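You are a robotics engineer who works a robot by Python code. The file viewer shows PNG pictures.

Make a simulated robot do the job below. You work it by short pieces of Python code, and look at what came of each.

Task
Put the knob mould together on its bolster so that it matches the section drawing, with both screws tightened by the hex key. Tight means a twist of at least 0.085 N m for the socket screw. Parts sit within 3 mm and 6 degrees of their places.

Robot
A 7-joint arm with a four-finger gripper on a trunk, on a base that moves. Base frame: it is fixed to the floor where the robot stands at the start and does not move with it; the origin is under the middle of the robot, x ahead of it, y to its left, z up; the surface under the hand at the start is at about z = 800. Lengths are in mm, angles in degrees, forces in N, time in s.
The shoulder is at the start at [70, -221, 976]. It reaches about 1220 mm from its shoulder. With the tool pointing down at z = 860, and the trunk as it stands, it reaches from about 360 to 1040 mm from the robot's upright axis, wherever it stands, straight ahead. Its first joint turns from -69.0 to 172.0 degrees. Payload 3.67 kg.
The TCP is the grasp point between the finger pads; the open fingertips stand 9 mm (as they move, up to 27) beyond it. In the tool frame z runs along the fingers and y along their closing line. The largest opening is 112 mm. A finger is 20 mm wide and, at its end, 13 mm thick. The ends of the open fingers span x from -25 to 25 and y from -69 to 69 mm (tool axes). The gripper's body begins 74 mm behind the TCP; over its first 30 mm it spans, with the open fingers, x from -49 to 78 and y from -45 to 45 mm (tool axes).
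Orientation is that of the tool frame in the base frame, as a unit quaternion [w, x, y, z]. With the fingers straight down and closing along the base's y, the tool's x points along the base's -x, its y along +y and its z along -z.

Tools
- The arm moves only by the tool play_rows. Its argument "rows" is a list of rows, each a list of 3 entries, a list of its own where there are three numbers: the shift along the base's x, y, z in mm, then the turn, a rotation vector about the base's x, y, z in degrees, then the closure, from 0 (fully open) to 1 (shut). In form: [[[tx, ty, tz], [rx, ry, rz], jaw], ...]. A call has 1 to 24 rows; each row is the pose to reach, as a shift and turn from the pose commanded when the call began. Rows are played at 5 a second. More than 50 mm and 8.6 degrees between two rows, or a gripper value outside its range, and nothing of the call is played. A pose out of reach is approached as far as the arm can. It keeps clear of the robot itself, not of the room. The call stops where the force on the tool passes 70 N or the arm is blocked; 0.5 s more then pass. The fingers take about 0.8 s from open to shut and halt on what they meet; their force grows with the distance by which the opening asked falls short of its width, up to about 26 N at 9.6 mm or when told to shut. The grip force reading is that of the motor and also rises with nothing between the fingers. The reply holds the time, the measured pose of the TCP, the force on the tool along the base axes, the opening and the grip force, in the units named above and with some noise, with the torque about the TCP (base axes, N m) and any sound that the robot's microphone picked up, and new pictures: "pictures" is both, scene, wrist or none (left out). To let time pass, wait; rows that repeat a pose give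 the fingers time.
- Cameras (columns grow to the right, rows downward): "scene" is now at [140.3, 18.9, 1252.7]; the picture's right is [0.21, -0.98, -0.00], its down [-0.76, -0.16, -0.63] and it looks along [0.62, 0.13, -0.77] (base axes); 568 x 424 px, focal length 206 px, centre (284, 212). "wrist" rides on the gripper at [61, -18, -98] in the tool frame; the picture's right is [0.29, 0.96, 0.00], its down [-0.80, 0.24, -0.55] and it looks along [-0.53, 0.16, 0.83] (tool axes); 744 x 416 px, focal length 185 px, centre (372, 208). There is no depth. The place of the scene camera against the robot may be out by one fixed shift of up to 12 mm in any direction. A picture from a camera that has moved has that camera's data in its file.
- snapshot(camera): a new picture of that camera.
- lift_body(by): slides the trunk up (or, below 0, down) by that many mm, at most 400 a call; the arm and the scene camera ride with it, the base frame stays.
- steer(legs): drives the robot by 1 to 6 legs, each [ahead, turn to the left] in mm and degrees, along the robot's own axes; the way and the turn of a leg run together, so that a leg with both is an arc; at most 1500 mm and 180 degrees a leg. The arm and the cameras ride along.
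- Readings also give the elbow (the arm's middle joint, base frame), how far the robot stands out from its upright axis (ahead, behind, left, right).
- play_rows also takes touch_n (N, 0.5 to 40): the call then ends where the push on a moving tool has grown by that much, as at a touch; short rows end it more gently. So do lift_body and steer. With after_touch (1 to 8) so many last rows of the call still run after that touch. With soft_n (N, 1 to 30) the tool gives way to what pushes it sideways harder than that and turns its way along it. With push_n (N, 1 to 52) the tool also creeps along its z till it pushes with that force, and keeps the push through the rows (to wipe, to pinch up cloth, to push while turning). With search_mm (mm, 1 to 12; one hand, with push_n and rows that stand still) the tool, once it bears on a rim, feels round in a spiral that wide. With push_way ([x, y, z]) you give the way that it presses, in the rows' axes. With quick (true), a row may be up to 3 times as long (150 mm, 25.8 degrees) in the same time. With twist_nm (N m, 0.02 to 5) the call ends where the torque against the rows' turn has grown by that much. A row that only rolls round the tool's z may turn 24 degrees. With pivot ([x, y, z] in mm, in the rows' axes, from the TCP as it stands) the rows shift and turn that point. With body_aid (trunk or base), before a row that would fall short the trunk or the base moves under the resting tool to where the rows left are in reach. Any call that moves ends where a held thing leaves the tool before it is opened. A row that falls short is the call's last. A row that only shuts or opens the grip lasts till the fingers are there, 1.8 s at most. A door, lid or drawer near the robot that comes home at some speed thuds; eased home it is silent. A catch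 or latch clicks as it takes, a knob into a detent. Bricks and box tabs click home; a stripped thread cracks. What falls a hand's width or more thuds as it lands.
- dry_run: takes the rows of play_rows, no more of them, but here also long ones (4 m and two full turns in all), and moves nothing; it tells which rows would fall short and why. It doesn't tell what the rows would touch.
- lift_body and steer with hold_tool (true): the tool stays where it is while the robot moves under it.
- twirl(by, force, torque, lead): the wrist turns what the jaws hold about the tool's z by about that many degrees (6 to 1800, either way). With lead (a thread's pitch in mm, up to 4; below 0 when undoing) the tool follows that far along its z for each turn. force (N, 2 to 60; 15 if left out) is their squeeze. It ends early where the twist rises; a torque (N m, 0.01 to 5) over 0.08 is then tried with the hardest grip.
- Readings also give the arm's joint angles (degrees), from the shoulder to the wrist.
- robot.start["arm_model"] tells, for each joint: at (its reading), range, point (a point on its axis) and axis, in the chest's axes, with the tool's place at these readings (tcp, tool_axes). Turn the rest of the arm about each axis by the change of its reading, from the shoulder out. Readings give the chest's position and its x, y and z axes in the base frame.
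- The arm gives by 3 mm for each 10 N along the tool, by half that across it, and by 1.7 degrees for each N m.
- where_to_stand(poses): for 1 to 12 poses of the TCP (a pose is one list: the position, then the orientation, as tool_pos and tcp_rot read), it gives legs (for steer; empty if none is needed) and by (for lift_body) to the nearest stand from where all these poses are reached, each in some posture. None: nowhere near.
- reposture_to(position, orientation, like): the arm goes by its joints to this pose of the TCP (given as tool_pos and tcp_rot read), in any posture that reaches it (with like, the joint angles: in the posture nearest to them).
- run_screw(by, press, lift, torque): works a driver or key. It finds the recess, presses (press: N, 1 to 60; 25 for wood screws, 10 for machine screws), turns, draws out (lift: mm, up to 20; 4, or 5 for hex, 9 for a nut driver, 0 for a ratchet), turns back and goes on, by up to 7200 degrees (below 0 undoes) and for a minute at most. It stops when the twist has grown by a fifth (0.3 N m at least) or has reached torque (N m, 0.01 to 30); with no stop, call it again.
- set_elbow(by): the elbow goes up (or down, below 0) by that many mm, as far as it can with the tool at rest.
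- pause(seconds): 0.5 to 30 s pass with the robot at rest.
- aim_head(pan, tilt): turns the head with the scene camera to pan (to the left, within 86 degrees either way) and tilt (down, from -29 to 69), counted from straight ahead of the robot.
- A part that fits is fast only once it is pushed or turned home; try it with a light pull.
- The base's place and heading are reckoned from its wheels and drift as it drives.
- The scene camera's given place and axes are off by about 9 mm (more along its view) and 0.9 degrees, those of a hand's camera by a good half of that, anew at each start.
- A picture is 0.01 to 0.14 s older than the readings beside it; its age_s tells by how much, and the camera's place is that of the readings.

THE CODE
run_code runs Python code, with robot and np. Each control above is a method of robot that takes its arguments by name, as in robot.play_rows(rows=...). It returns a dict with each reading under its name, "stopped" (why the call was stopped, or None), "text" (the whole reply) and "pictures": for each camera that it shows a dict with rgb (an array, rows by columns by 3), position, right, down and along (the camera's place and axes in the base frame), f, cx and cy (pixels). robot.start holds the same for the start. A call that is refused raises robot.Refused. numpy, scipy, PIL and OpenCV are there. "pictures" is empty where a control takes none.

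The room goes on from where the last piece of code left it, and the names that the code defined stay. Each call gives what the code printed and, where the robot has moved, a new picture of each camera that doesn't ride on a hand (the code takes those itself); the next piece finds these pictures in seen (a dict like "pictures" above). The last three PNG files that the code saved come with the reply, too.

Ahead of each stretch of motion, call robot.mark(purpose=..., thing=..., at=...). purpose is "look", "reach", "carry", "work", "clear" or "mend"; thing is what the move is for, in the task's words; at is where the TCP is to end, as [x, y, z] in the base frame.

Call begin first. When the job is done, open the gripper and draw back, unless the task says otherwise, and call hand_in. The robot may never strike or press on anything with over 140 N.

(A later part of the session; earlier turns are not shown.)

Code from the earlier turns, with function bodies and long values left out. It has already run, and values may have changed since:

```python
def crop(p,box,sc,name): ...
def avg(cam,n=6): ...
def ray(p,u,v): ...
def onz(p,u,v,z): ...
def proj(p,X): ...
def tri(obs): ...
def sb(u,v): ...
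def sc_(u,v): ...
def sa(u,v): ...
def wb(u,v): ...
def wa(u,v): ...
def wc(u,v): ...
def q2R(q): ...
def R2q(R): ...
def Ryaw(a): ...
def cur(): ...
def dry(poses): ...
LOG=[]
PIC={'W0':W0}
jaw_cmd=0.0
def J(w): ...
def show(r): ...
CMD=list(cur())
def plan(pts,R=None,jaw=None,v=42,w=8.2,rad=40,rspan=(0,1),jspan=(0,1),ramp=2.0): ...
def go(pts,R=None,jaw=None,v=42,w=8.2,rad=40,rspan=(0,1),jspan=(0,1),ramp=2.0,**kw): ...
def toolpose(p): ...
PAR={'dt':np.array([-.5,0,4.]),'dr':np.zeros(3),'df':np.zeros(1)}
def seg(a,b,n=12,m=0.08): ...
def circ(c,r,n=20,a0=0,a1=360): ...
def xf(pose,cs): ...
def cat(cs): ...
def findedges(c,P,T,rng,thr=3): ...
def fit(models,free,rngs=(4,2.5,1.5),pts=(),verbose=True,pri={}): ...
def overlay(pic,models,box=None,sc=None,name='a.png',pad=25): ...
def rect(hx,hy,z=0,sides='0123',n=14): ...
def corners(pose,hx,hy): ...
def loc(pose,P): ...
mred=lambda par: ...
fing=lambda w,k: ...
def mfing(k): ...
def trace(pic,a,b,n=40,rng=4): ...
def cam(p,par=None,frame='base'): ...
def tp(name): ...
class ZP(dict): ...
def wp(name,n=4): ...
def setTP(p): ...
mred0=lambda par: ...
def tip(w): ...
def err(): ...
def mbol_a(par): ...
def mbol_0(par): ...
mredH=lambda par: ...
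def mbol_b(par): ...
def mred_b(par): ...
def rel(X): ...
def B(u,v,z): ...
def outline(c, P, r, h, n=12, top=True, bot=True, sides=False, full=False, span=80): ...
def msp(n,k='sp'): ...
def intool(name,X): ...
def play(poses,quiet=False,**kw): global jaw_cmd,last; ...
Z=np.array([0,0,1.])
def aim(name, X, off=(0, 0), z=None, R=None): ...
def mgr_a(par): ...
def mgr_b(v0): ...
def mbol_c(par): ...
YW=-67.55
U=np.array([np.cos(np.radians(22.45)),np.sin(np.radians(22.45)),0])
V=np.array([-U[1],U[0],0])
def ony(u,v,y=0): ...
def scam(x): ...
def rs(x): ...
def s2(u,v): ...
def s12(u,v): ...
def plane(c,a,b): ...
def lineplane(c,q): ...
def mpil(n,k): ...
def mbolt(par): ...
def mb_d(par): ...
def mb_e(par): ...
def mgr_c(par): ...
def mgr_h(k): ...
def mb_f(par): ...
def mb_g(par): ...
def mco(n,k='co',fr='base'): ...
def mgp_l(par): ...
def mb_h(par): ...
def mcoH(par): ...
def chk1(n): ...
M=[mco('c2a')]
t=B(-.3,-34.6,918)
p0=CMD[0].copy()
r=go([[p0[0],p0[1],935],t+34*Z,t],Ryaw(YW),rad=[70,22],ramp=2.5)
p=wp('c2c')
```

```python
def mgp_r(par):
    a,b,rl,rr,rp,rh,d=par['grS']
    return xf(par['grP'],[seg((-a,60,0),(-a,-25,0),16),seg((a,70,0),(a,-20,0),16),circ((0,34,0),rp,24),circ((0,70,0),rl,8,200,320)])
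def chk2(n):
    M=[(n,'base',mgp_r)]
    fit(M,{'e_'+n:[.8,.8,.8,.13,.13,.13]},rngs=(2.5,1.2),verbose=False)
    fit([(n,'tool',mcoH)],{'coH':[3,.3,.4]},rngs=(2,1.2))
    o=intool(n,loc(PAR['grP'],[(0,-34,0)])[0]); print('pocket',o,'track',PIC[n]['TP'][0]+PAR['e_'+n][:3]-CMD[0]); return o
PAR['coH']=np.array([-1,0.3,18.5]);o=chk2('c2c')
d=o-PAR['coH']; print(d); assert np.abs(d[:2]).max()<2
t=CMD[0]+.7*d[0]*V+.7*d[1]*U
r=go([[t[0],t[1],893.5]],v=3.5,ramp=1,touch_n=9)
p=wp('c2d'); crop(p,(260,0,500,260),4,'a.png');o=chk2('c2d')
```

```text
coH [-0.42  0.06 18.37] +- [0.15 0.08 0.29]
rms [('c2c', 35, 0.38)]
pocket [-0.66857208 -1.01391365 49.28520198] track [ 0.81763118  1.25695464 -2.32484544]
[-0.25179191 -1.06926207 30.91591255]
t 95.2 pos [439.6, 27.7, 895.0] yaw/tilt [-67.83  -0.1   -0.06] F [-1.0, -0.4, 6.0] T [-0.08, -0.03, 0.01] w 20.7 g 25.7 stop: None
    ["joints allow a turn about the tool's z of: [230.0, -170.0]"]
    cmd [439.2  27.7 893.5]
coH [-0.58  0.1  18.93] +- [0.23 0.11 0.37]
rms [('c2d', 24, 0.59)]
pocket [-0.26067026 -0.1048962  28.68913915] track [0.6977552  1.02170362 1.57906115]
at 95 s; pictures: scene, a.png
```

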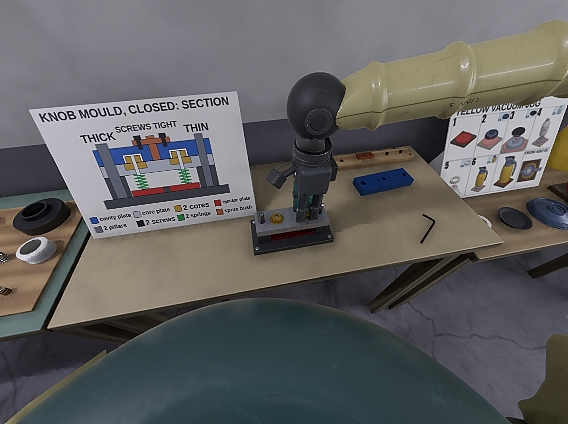

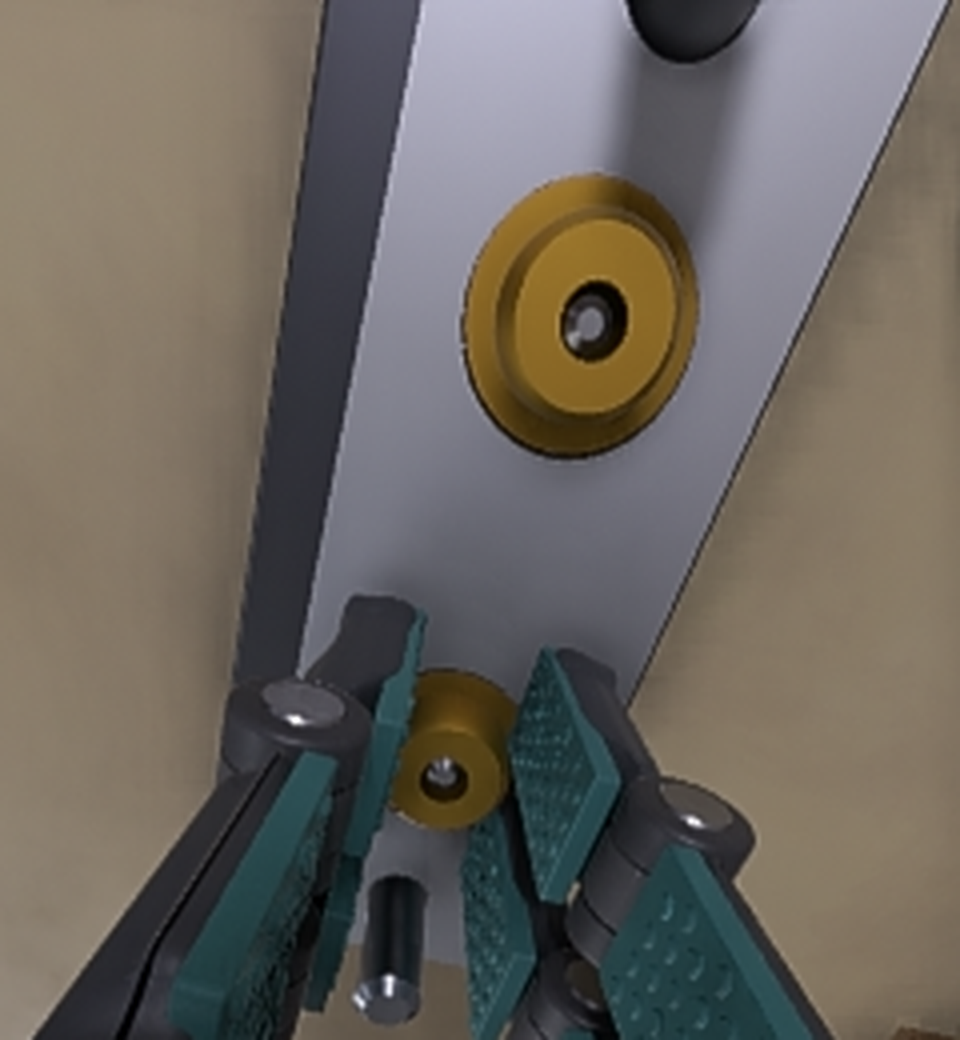

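```python
PAR['bl']=np.array([657,-184,822.,27.2]);PAR['blS']=np.array([29,85,8.3,6.3,6.3,18,3])
c=cam('c1a'); a=onz(c,1201/2.2,564/2.2,822); b=onz(cam('c2a'),1496/2.2,350/2.2,822); print(a,b)
p0=CMD[0].copy()
robot.mark(purpose='clear',thing='core',at=[p0[0],p0[1],935])
r=play([(p0+2.5*Z,CMD[1],J(32))],quiet=True)
g=PAR['bl']; t=np.r_[g[:2],830]; R=Ryaw(g[3]-90)
robot.mark(purpose='reach',thing='cavity plate',at=t.round(1).tolist())
r=go([[p0[0],p0[1],950],t+95*Z,t+24*Z],R,J(72),rad=[22,40],rspan=(.2,.8),jspan=(.15,.7),ramp=2.5)
p=wp('bla'); crop(p,(220,0,520,300),3.5,'b.png')
def mbl(k):
    def f(par):
        a,b,rl,rr,rc,s,rs_=par['blS']
        return xf(par[k],[seg((a,b,0),(a,30,0),10),seg((-a,b,0),(-a,35,0),10),seg((a,-45,0),(a,-b,0),6),seg((-a,-50,0),(-a,-b,0),6),seg((-a,b,0),(a,b,0),8),seg((-a,-b,0),(a,-b,0),8),circ((0,70,0),rl,24),circ((0,-70,0),rr,14),circ((0,0,0),rc,14),circ((0,s,0),rs_,10),circ((0,-s,0),rs_,10)])
    return f
M=[('bla','base',mbl('bl'))]; fit(M,{'bl':[5,5,2,3],'blS':[.1,.1,.5,.5,1,1,1]},rngs=(5,3,2,1.2)); overlay('bla',M); print(intool('bla',PAR['bl'][:3]))
```

```text
[ 625.69275243 -123.6699989   822.        ] [ 690.28642714 -247.62305504  822.        ]
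t 99.5 pos [657.1, -184.9, 852.1] yaw/tilt [-63.19  -0.23  -0.28] F [0.1, 0.0, 0.2] T [0.02, -0.02, -0.02] w 71.4 g 0.1 stop: None
    ["joints allow a turn about the tool's z of: [230.0, -120.0]"]
    cmd [ 657. -184.  854.]
bl [ 657.77 -185.17  822.88   26.88] +- [0.04 0.03 0.09 0.03]
blS [28.88 84.89  8.32  6.11  6.04 18.03  2.95] +- [0.04 0.05 0.03 0.09 0.07 0.08 0.05]
rms [('bla', 120, 0.15)]
[-0.61824428  0.63868297 29.43046241]
at 99 s; pictures: scene, b.png, a.png
```

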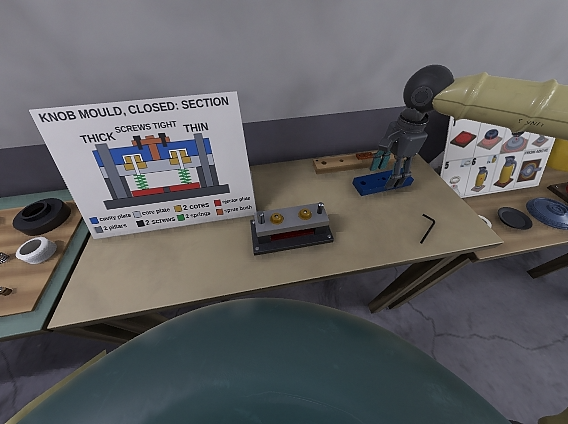

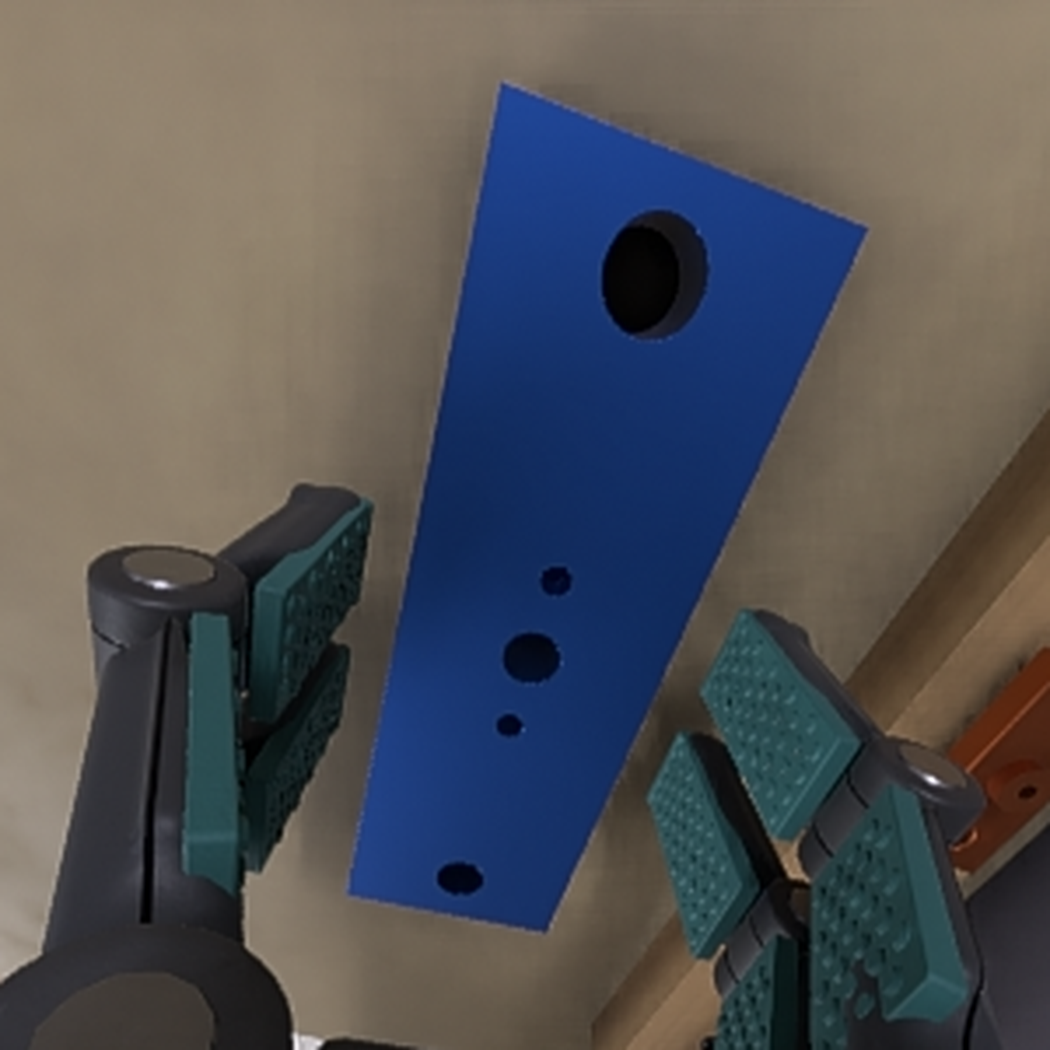

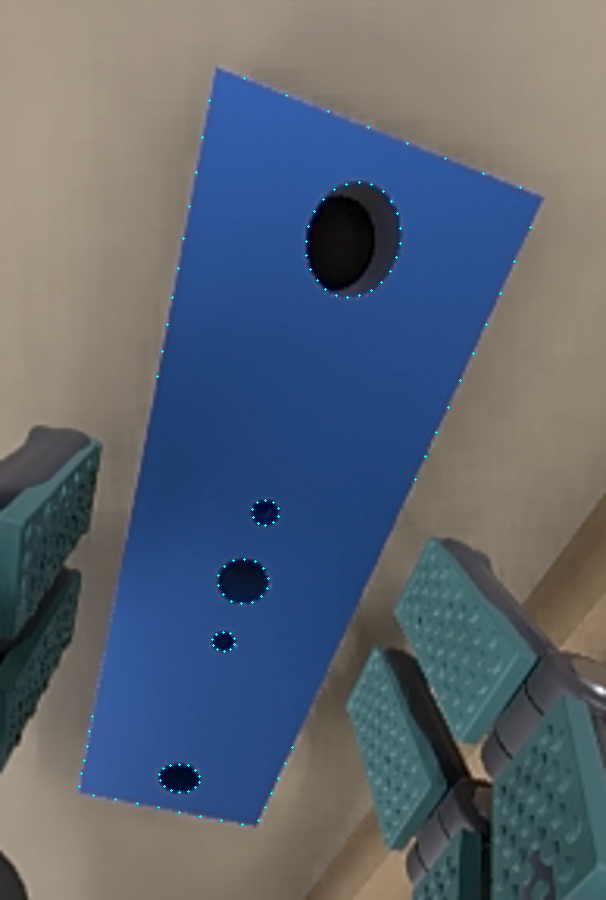

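```python
t=np.array([657.5,-184.8,831.5]); R=Ryaw(-62.8)
r=play(plan([t],R,J(65),v=12,ramp=1.5)+[(t,R,J(46))])
assert 55<r['grip_width']<60
p=wp('blb'); PAR['blH']=np.r_[PAR['bl'],0,0]; fit([('blb','base',mbl('blH'))],{'blH':[3,3,3,2,.3,.3]},rngs=(3,2,1.2)); bo=intool('blb',PAR['blH'][:3]); print(bo)
t=B(-.6-bo[1],-1-bo[0],897.8+24+bo[2]+6); p0=CMD[0].copy()
robot.mark(purpose='carry',thing='cavity plate',at=[t[0],t[1],890.3+bo[2]])
r=go([[p0[0],p0[1],955],t+17*Z,t],Ryaw(YW),rad=[70,15],v=38,rspan=(.2,.9),ramp=2.5)
p=wp('blc'); crop(p,(220,0,520,300),3.5,'b.png')
PAR['blH']=np.r_[426.9,60.3,t[2]-bo[2],22.45,0,0];PAR['ptop']=np.array([897.7,6.4])
fit([('blc','base',mbl('blH'))],{'blH':[3,3,3,2,1,1]},rngs=(5,3),verbose=False)
M=[('blc','base',mbl('blH')),('blc','base',mb_f)]
fit(M,{'blH':[3,3,3,2,1,1],'e_blc':[.8,.8,.6,.13,.13,.13],'ptop':[.3,.1]},rngs=(3,2,1.2)); overlay('blc',M[1:],box=(335,10,445,150))
print(rel(PAR['blH'][:3]),PAR['blH'][3]-PAR['bol'][3],PIC['blc']['TP'][0]+PAR['e_blc'][:3]-CMD[0])
```

```text
t 101.2 pos [657.4, -183.9, 830.5] yaw/tilt [-62.93  -0.2   -0.12] F [-1.4, -0.2, -0.3] T [0.03, -0.06, -0.05] w 58.0 g 25.9 stop: None
    ["joints allow a turn about the tool's z of: [230.0, -120.0]"]
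    cmd [ 657.5 -184.8  831.5]
blH [ 658.27 -185.77  823.21   26.93    0.01    0.1 ] +- [0.03 0.03 0.05 0.03 0.08 0.16]
rms [('blb', 120, 0.16)]
[-1.59069426  0.06340728  6.37496326]
t 104.7 pos [427.2, 60.8, 933.1] yaw/tilt [-67.67   0.16  -0.03] F [-1.0, 0.3, -5.9] T [-0.01, 0.0, 0.03] w 58.0 g 25.8 stop: None
    ["joints allow a turn about the tool's z of: [230.0, -170.0]"]
    cmd [426.1  60.5 934.2]
blH [427.14  59.13 925.69  22.19   0.31   0.48] +- [0.17 0.14 0.48 0.1  0.12 0.21]
e_blc [-0.61  0.15 -1.02  0.15 -0.05 -0.04] +- [0.17 0.15 0.47 0.09 0.09 0.1 ]
ptop [898.     6.82] +- [0.29 0.07]
rms [('blc', 120, 0.16), ('blc', 34, 0.48)]
[ -0.20572461  -1.13429583 925.69454445] -0.2742553649348416 [ 0.44222103  0.03548641 -2.1771309 ]
at 105 s; pictures: scene, b.png, a.png
```

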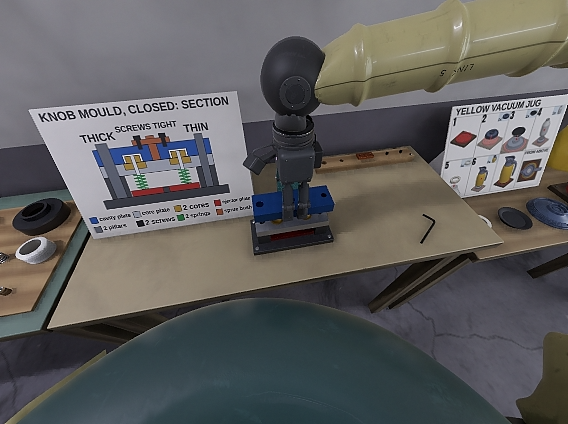

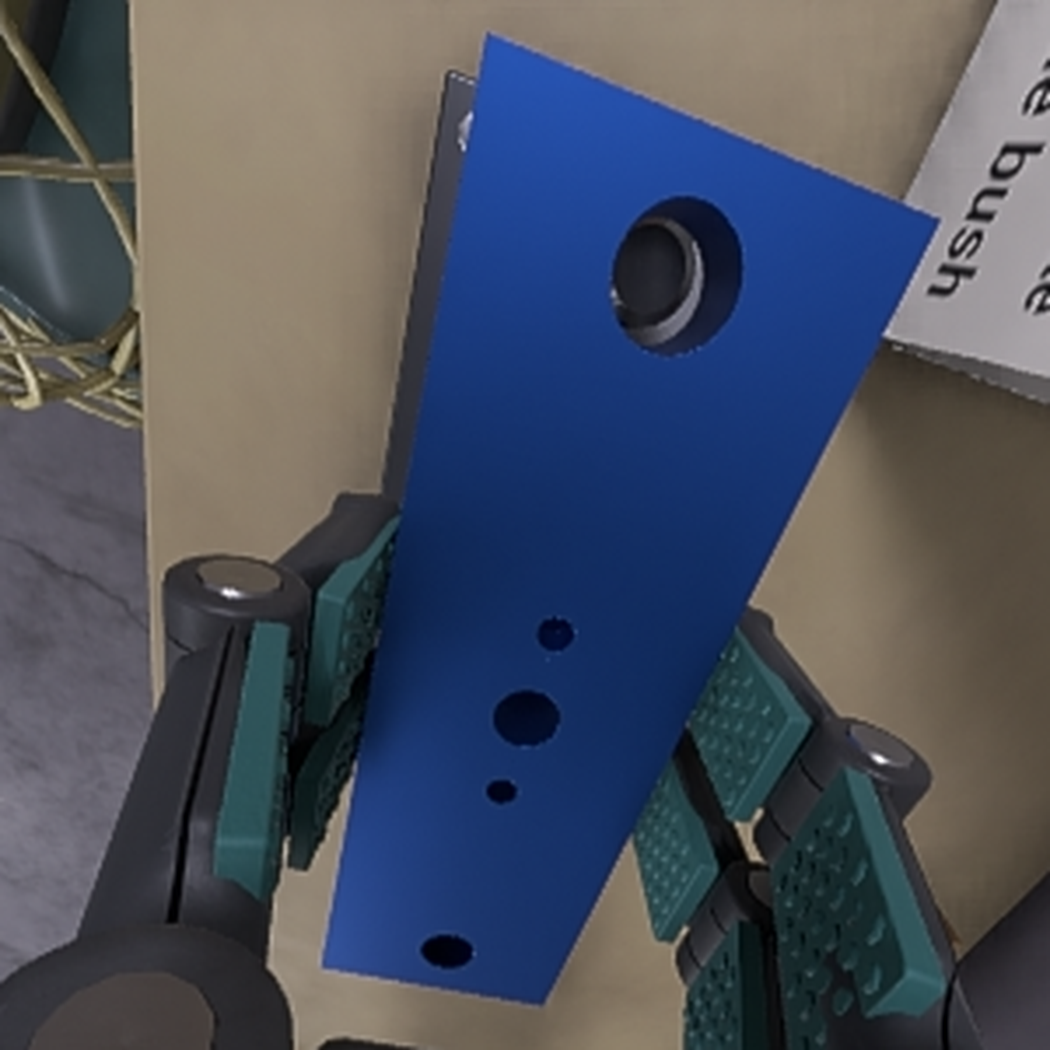

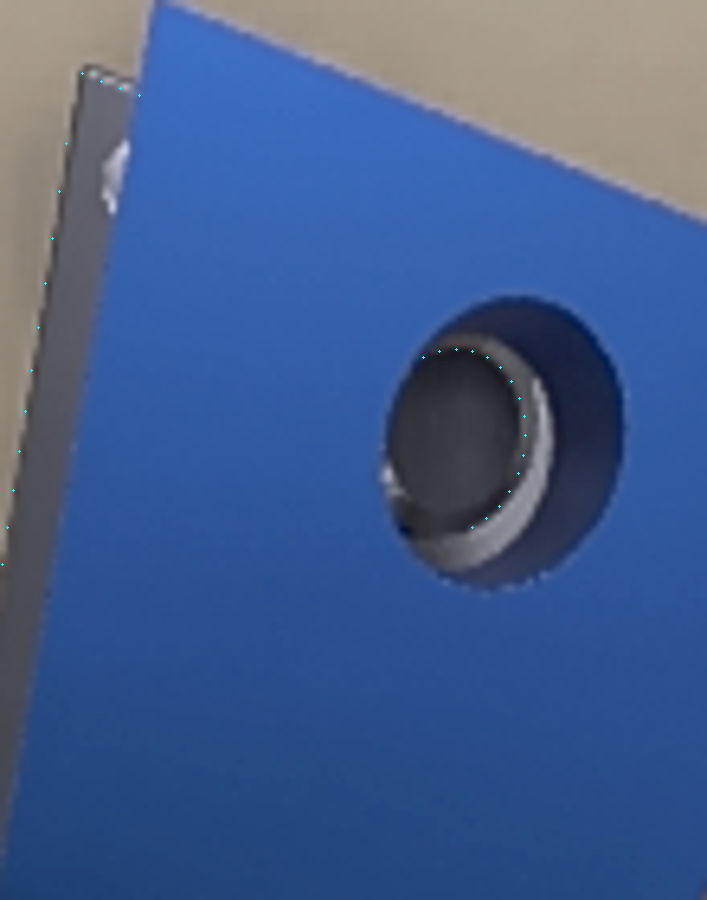

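```python
t=CMD[0]+.9*V
r=go([[t[0],t[1],t[2]-2],[t[0],t[1],893]],Ryaw(YW+.15),v=4.5,rad=1,rspan=(0,.1),touch_n=16)
p=wp('bld'); crop(p,(220,0,520,300),3.5,'a.png')
PAR['blH']=np.r_[426.9,60.3,r['tool_pos'][2]-bo[2],22.45,0,0]
def mblP(k): return lambda par:[mbl(k)(par)[i] for i in(0,1,2,3,8,9,10)]
fit([('bld','base',mblP('blH')),('bld','base',lambda par:[mb_g(par)[i] for i in(0,3)])],{'blH':[3,3,3,2,.1,.1],'e_bld':[.8,.8,.6,.13,.13,.13]},rngs=(3,2,1.2))
```

```text
t 107.8 pos [427.1, 61.5, 896.6] yaw/tilt [-67.67   0.06  -0.1 ] F [-0.2, 0.2, -5.7] T [0.02, 0.04, 0.01] w 58.0 g 25.3 stop: stopped in row 12: the force on the tool changed by as much as was asked; the commanded pose now lies on the row's line, as far along as the tool got
    ["joints allow a turn about the tool's z of: [230.0, -170.0]", "stopped in row 12: the force on the tool changed by as much as was asked; the commanded pose now lies on the row's line, as far along as the tool got"]
    cmd [425.7  61.4 896.6]
blH [427.23  60.1  890.12  22.35   0.01  -0.01] +- [0.15 0.11 0.37 0.11 0.09 0.1 ]
e_bld [ 0.16  0.32 -0.78 -0.02 -0.04  0.13] +- [0.14 0.07 0.34 0.1  0.09 0.1 ]
rms [('bld', 65, 0.16), ('bld', 32, 0.3)]
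at 108 s; pictures: scene, a.png
```

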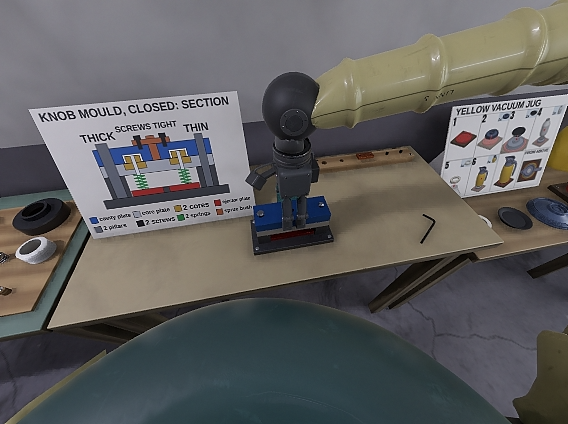

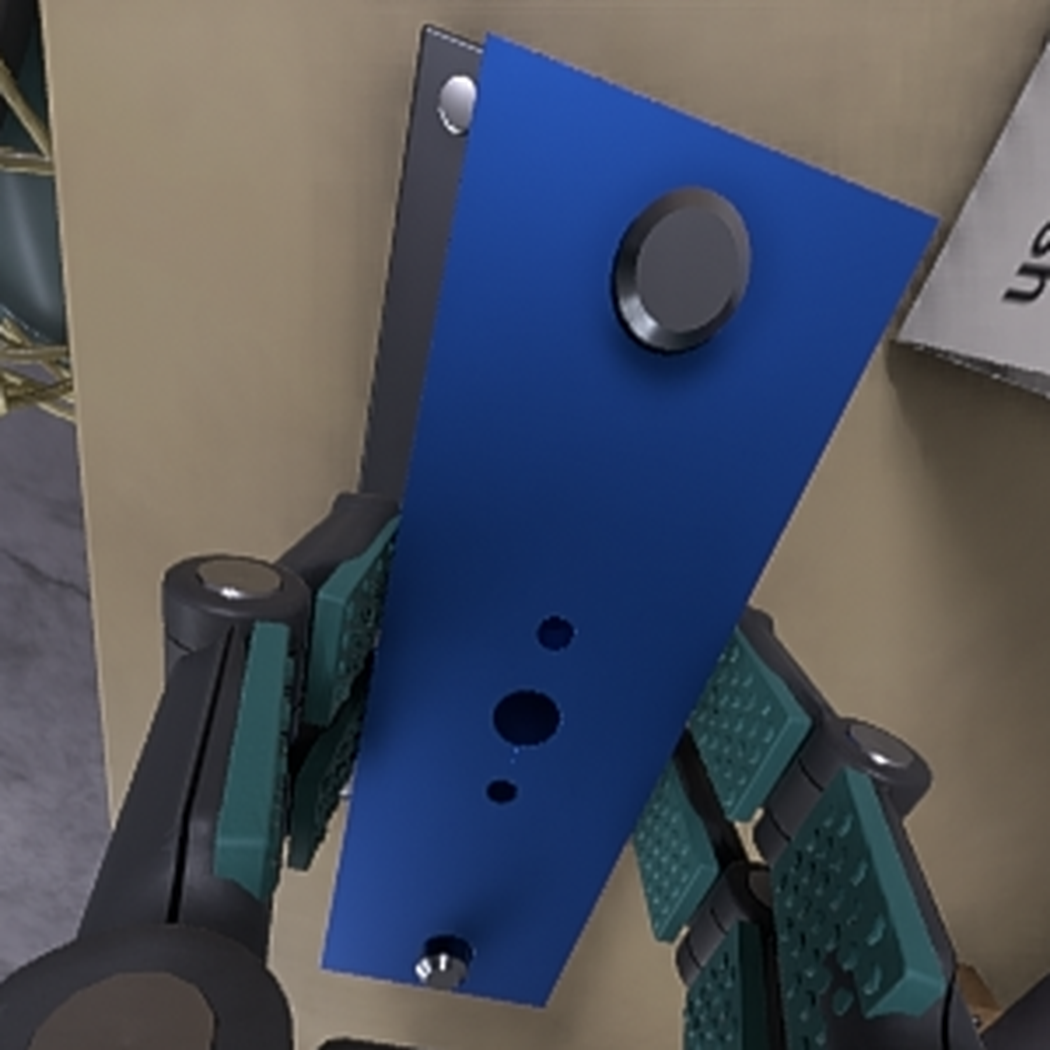

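```python
X1,e1=tri([s2(325,640),(cam('p2a'),280+304/4,70+566/4)]);X2,e2=tri([s2(185,650),(cam('p2a'),280+279/4,70+655/4)]); print(X1,X2,rel(X1),rel(X2),e1,e2)
c=cam('p2a'); print(rel(onz(c,280+280/4,70+533/4,X1[2])),rel(onz(c,280+352/4,70+549/4,X1[2])))
p0=CMD[0].copy()
robot.mark(purpose='clear',thing='cavity plate',at=[p0[0],p0[1],935])
r=play([(p0-1.5*Z,CMD[1],jaw_cmd),(p0-1.5*Z,CMD[1],J(70))],quiet=True)
t=(X1+X2)/2; t[2]=870
robot.mark(purpose='reach',thing='sprue bush',at=[t[0],t[1],853])
r=go([[p0[0],p0[1],950],t+65*Z,t],Ryaw(YW),J(42),rad=[22,40],jspan=(.35,.8),ramp=2.5)
p=wp('bua'); crop(p,(290,90,450,270),6,'a.png')
```

```text
[ 745.81389988 -113.65478315  833.48851526] [ 759.43822724 -147.16176118  833.25379984] [ 228.28249502 -282.5598384   833.48851526] [ 228.07218489 -318.73020808  833.25379984] [array([0., 0.]), array([-0.,  0.])] [array([1. , 0.2]), array([-0.4,  0.1])]
[ 219.13985442 -273.33864171  833.48851526] [ 240.23456316 -272.95945859  833.48851526]
t 111.8 pos [752.7, -130.8, 873.1] yaw/tilt [-67.57   0.16  -0.03] F [-0.3, 0.4, -0.1] T [-0.03, -0.01, -0.01] w 41.1 g 0.0 stop: None
    ["joints allow a turn about the tool's z of: [260.0, -120.0]"]
    cmd [ 752.6 -130.4  870. ]
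at 112 s; pictures: scene, a.png
```

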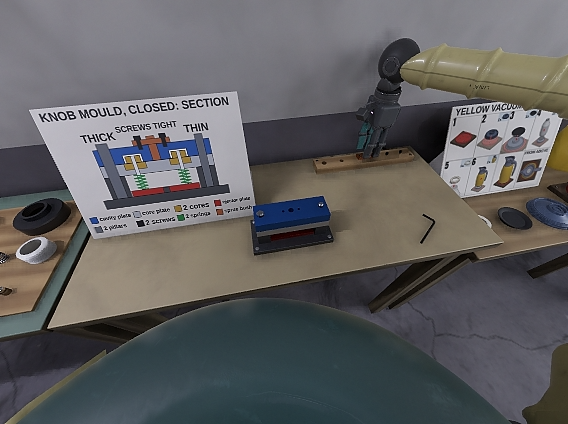

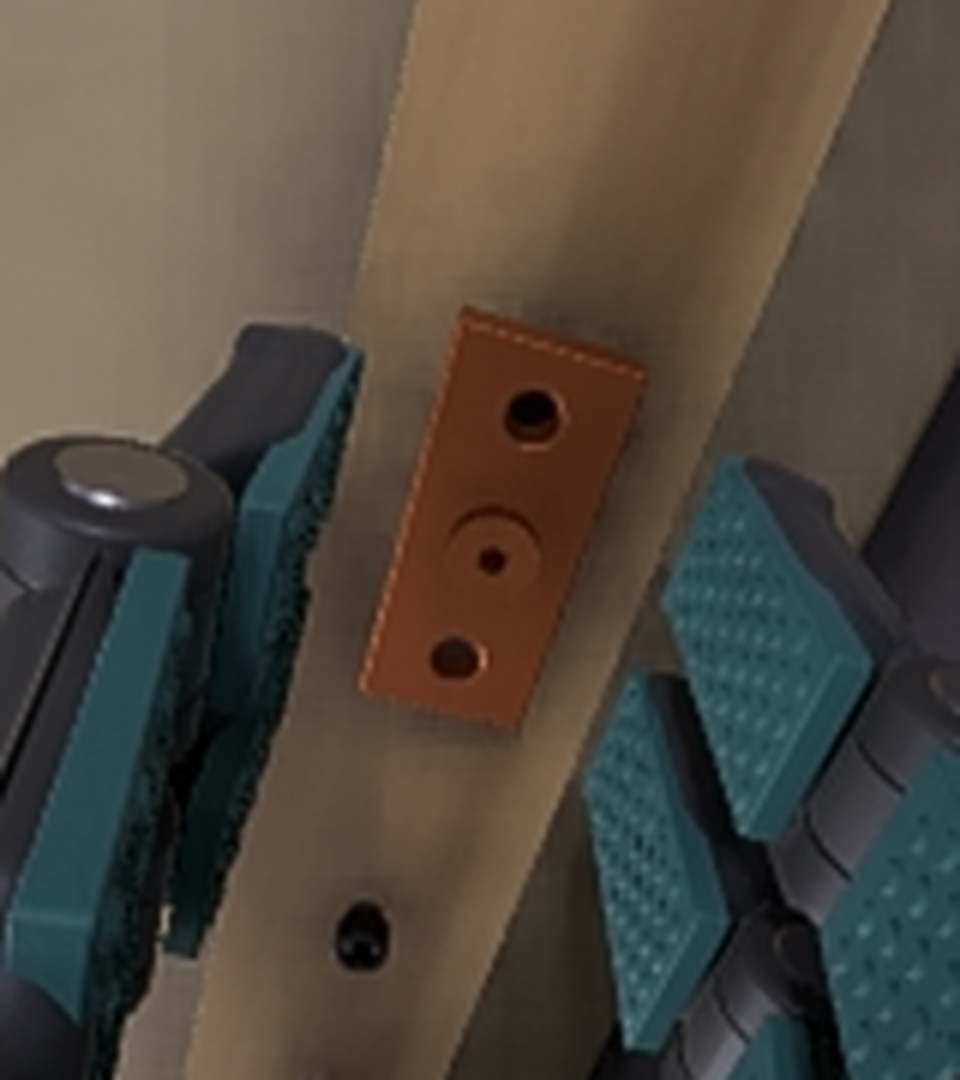

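```python
PAR['bu']=np.array([752.6,-130.4,833.3,22.45]);PAR['buS']=np.array([11,27,3.4,1.7,4])
def mbu(k,sides=True):
    def f(par):
        a,b,r_,rc,h=par['buS']
        return xf(par[k],(rect(a,b,sides='13') if sides else [])+[seg((-a,b,-8),(a,b,-8),8,.2),seg((-a*.2,-b,0),(a,-b,0),6,.2),circ((0,-18,0),r_,12),circ((0,18,0),r_,8,0,180),circ((0,0,h),rc,8)])
    return f
M=[('bua','base',mbu('bu'))]; fit(M,{'bu':[3,3,.7,3],'buS':[1,.3,.5,.5,.5]},rngs=(4,2,1.2)); overlay('bua',M); o=intool('bua',PAR['bu'][:3]); print(o,PIC['bua']['TP'][0]-CMD[0])
t=.5*(aim('bua',PAR['bu'][:3])+PAR['bu'][:3]); t[2]+=20.7; R=Ryaw(PAR['bu'][3]-90+.1); print(t)
assert abs(PAR['bu'][3]-22.45)<4
r=play(plan([t],R,J(31),v=10,ramp=1.5)+[(t,R,J(10))])
p=wp('bub'); crop(p,(290,90,450,270),6,'b.png')
```

```text
bu [ 753.37 -130.91  832.64   21.62] +- [0.16 0.2  0.5  0.18]
buS [12.04 26.45  3.46  1.72  3.51] +- [0.07 0.13 0.08 0.09 0.26]
rms [('bua', 70, 0.49)]
[-0.19347013  0.67536127 39.90629485] [ 0.1443518  -0.57324209  2.5516096 ]
[ 753.29479363 -130.62475668  852.06784675]
t 113.3 pos [753.8, -130.0, 852.8] yaw/tilt [-68.4    0.19   0.13] F [0.1, -0.3, -0.5] T [0.01, 0.03, 0.01] w 23.9 g 25.5 stop: None
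    ["joints allow a turn about the tool's z of: [230.0, -120.0]"]
    cmd [ 753.3 -130.6  852.1]
at 113 s; pictures: scene, a.png, b.png
```

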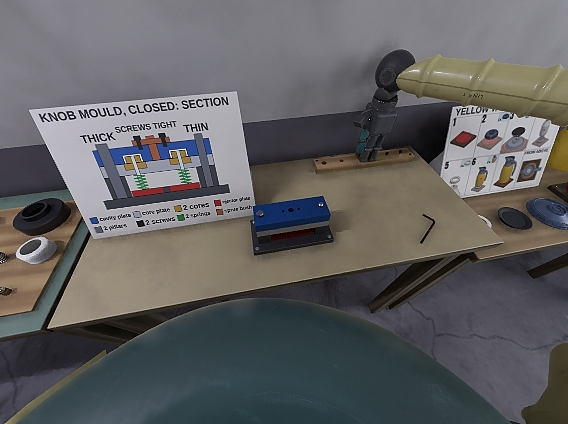

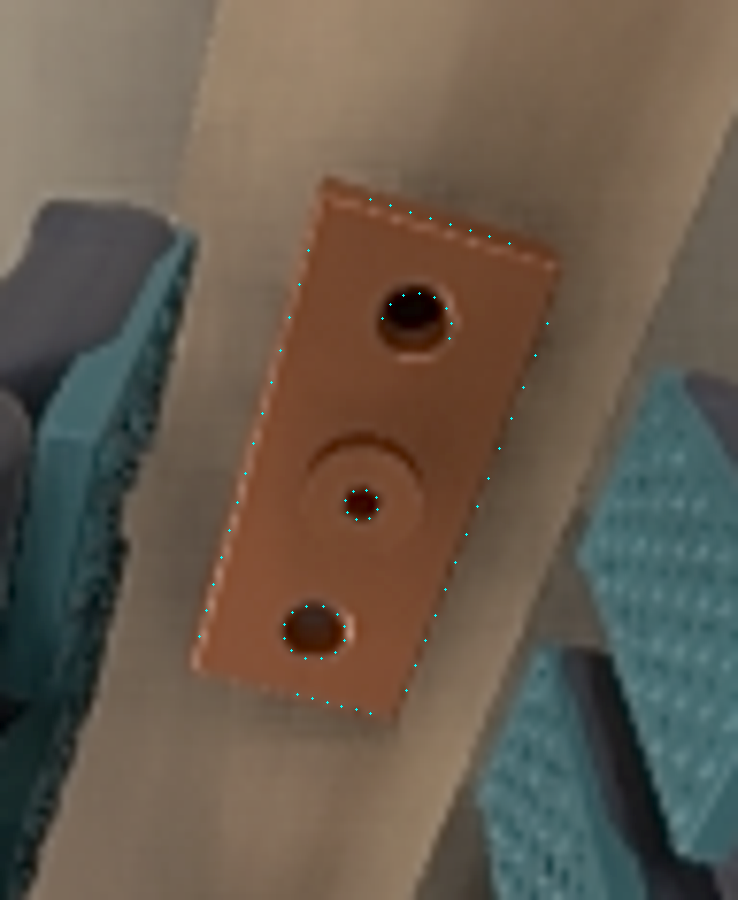

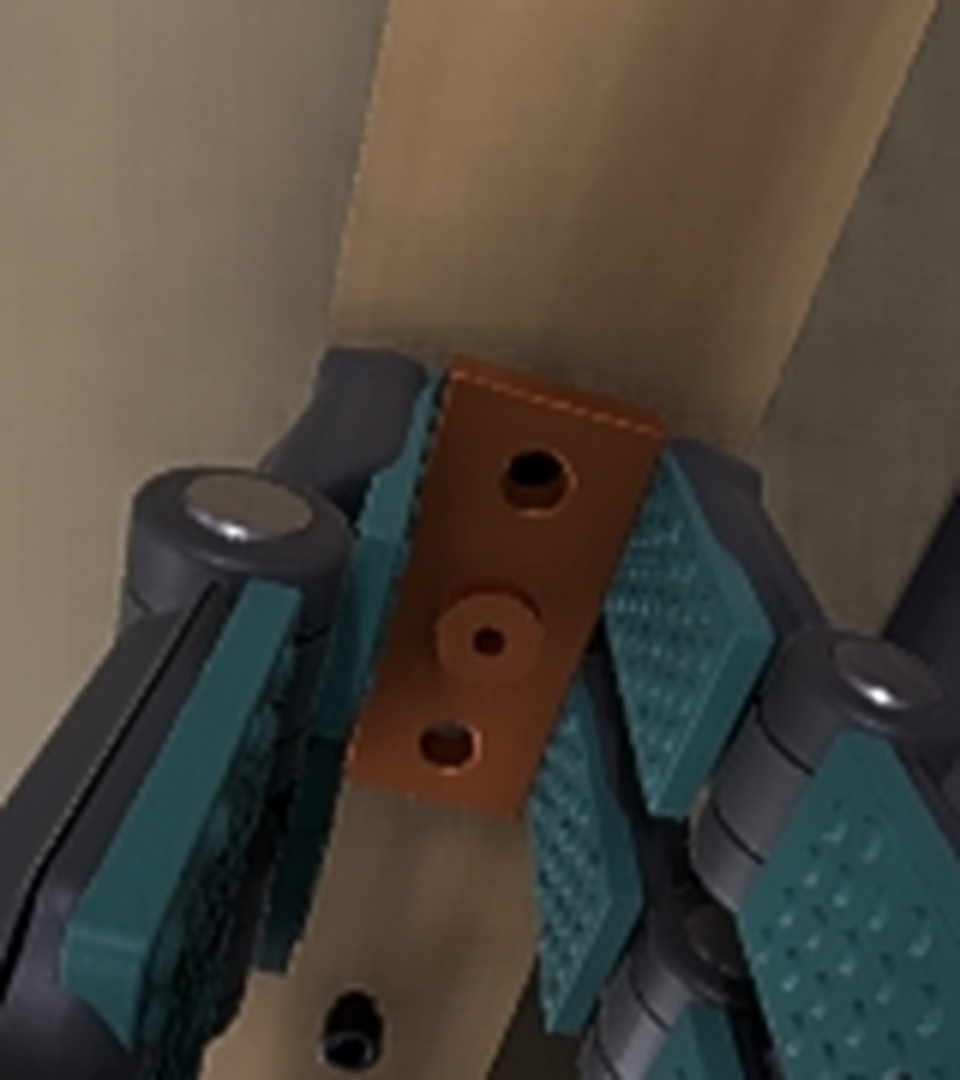

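```python
fit([('bub','base',mbu('bu'))],{'bu':[3,3,.7,3]},rngs=(2,1.2)); uo=intool('bub',PAR['bu'][:3]); print(uo)
t=B(-.5,-.7-uo[0],948); p0=CMD[0].copy()
robot.mark(purpose='carry',thing='sprue bush',at=[t[0],t[1],918])
r=go([[p0[0],p0[1],935],t+22*Z,t],Ryaw(YW+.1),rad=[48,20],rspan=(.2,.9),ramp=2.5)
p=wp('buc'); crop(p,(260,20,500,260),4,'b.png')
PAR['blP']=np.array([427.1,60.1,890.2,22.37])
def mblp_l(par):
    a,b=par['blS'][:2]
    return xf(par['blP'],[seg((-a,b,0),(-a,20,0),14),seg((a,b,0),(a,20,0),14),seg((-a,b,0),(a,b,0),12),seg((-10,-b,0),(14,-b,0),6),circ((0,70,5.7),8,20)])
M=[('buc','base',mblp_l),('buc','base',lambda par:[mb_h(par)[i] for i in(0,2)])]
fit(M,{'e_buc':[.8,.8,.8,.13,.13,.13],'blP':[.2,.2,.3,.1]},rngs=(3,2,1.2)); overlay('buc',M)
o=intool('buc',PAR['blP'][:3]); print(o,PIC['buc']['TP'][0]+PAR['e_buc'][:3]-CMD[0])
```

```text
bu [ 754.76 -130.5   833.27   21.91] +- [0.1  0.13 0.25 0.16]
rms [('bub', 69, 0.51)]
[-0.66579976  0.12342969 19.27035372]
t 116.5 pos [427.5, 59.4, 949.6] yaw/tilt [-67.83  -0.25  -0.03] F [0.9, -0.4, -2.0] T [0.0, 0.0, -0.03] w 23.9 g 25.9 stop: None
    ["joints allow a turn about the tool's z of: [230.0, -170.0]"]
    cmd [426.4  60.  948. ]
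e_buc [-0.54  0.13  0.27  0.02  0.04 -0.02] +- [0.24 0.21 0.3  0.08 0.09 0.08]
blP [427.06  60.64 890.34  22.21] +- [0.14 0.13 0.28 0.08]
rms [('buc', 64, 0.38), ('buc', 26, 0.32)]
[ 0.90985391  0.08513732 58.16390312] [ 0.68964228 -0.26403511  0.50284268]
at 117 s; pictures: scene, b.png, a.png
```

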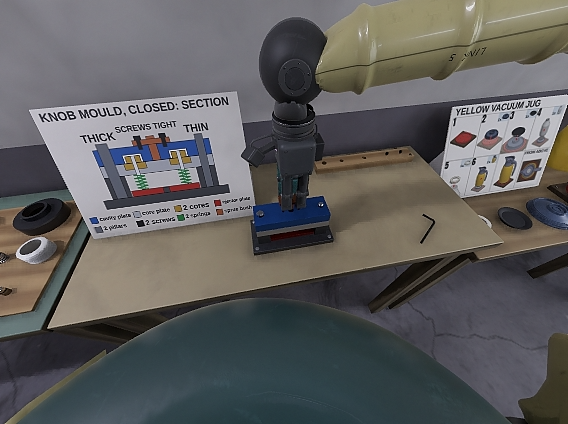

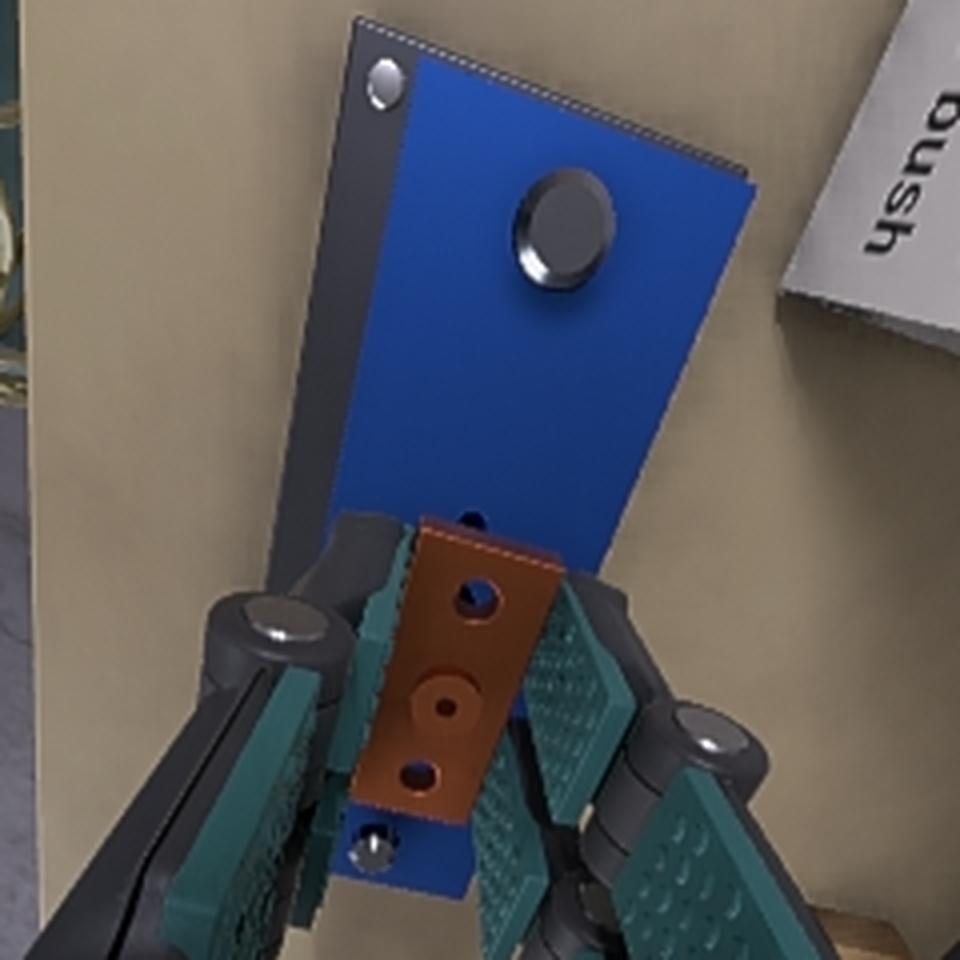

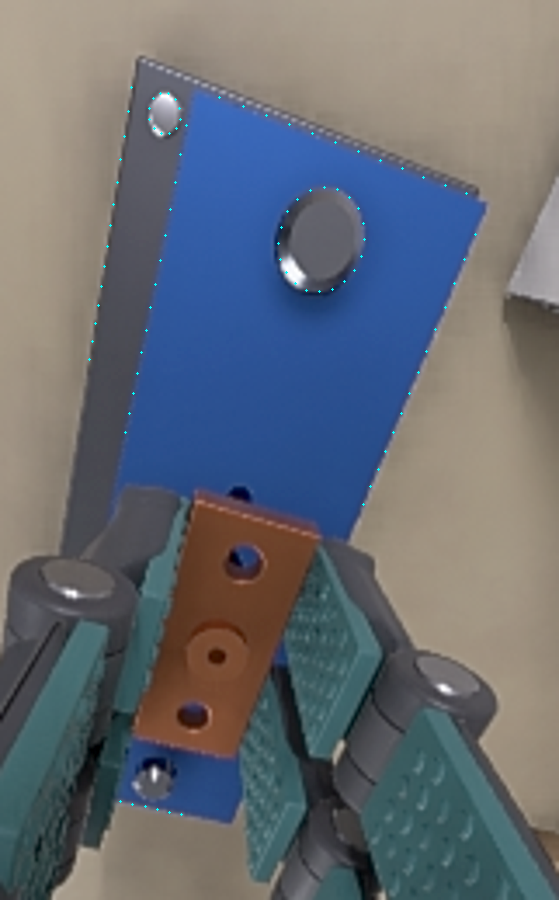

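```python
t=CMD[0]+1.0*V
r=go([[t[0],t[1],t[2]-3],[t[0],t[1],916.5]],v=3.5,rad=1,ramp=1,touch_n=9)
p=wp('bud'); crop(p,(290,90,450,270),6,'a.png')
```

```text
t 119.5 pos [426.8, 60.2, 920.0] yaw/tilt [-67.83  -0.19  -0.13] F [1.1, -1.7, 0.7] T [-0.05, -0.01, 0.01] w 23.9 g 25.5 stop: stopped in row 11: the force on the tool changed by as much as was asked; the commanded pose now lies on the row's line, as far along as the tool got
    ["joints allow a turn about the tool's z of: [230.0, -170.0]", "stopped in row 11: the force on the tool changed by as much as was asked; the commanded pose now lies on the row's line, as far along as the tool got"]
    cmd [426.1  61.  920. ]
at 120 s; pictures: scene, a.png
```

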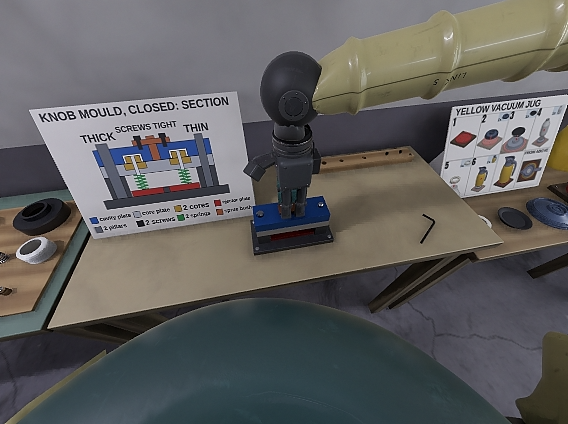

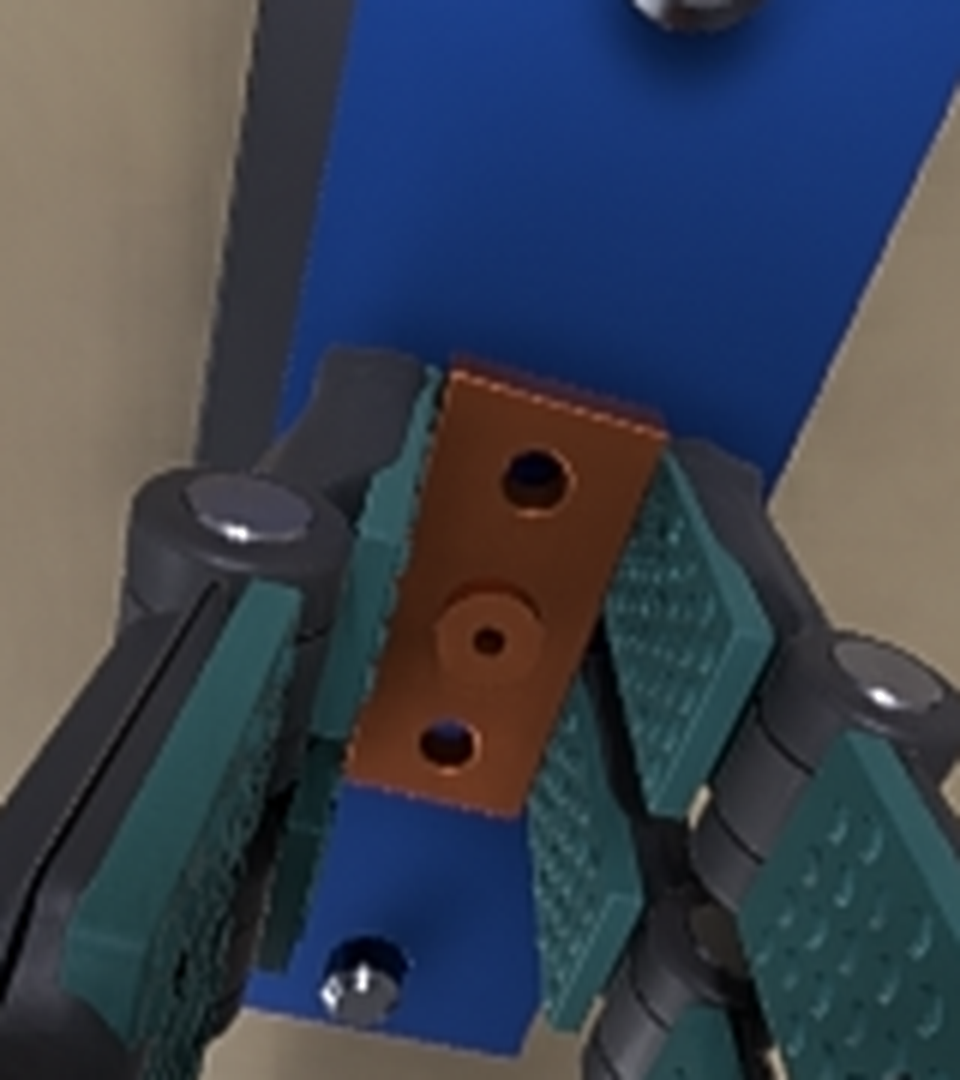

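```python
X,e=tri([(cam('bub'),290+352/6,90+1043/6),(cam('bua'),290+362/6,90+945/6),(cam('p2a'),280+243/4,70+772/4),s12(1049,209)]); print(X,rel(X),e)
X2,e=tri([(cam('c2a'),1585/2.2,541/2.2),(cam('p2a'),280+219/4,70+851/4)]); print(X2,rel(X2),e)
p0=CMD[0].copy()
robot.mark(purpose='clear',thing='sprue bush',at=[p0[0],p0[1],945])
r=play([(p0-.3*V-.5*Z,CMD[1],J(34))],quiet=True)
t=B(228.8,-381-16,874)
robot.mark(purpose='reach',thing='screw',at=[t[0],t[1],857])
r=go([[p0[0],p0[1],960],t+55*Z,t],Ryaw(YW),J(22),rad=[22,35],jspan=(.3,.8),ramp=2.5)
p=wp('s1a'); crop(p,(330,120,430,240),9,'a.png'); crop(seen['scene'],(245,185,345,260),10,'b.png')
```

```text
[ 783.08685866 -203.108379    831.15608006] [ 228.5528384  -379.4677647   831.15608006] [array([-1. , -0.3]), array([0.5, 0.3]), array([0.2, 0.4]), array([-0.1,  0.1])]
[ 801.78317232 -249.90942767  830.68368642] [ 227.95084987 -429.86149359  830.68368642] [array([-0.8, -1. ]), array([0. , 0.6])]
t 123.9 pos [790.3, -219.9, 874.3] yaw/tilt [-67.82  -0.13   0.19] F [0.1, 0.2, 0.3] T [0.05, 0.0, -0.03] w 21.8 g 0.0 stop: None
    ["joints allow a turn about the tool's z of: [240.0, -110.0]"]
    cmd [ 790.  -219.2  874. ]
at 124 s; pictures: scene, a.png, b.png
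```

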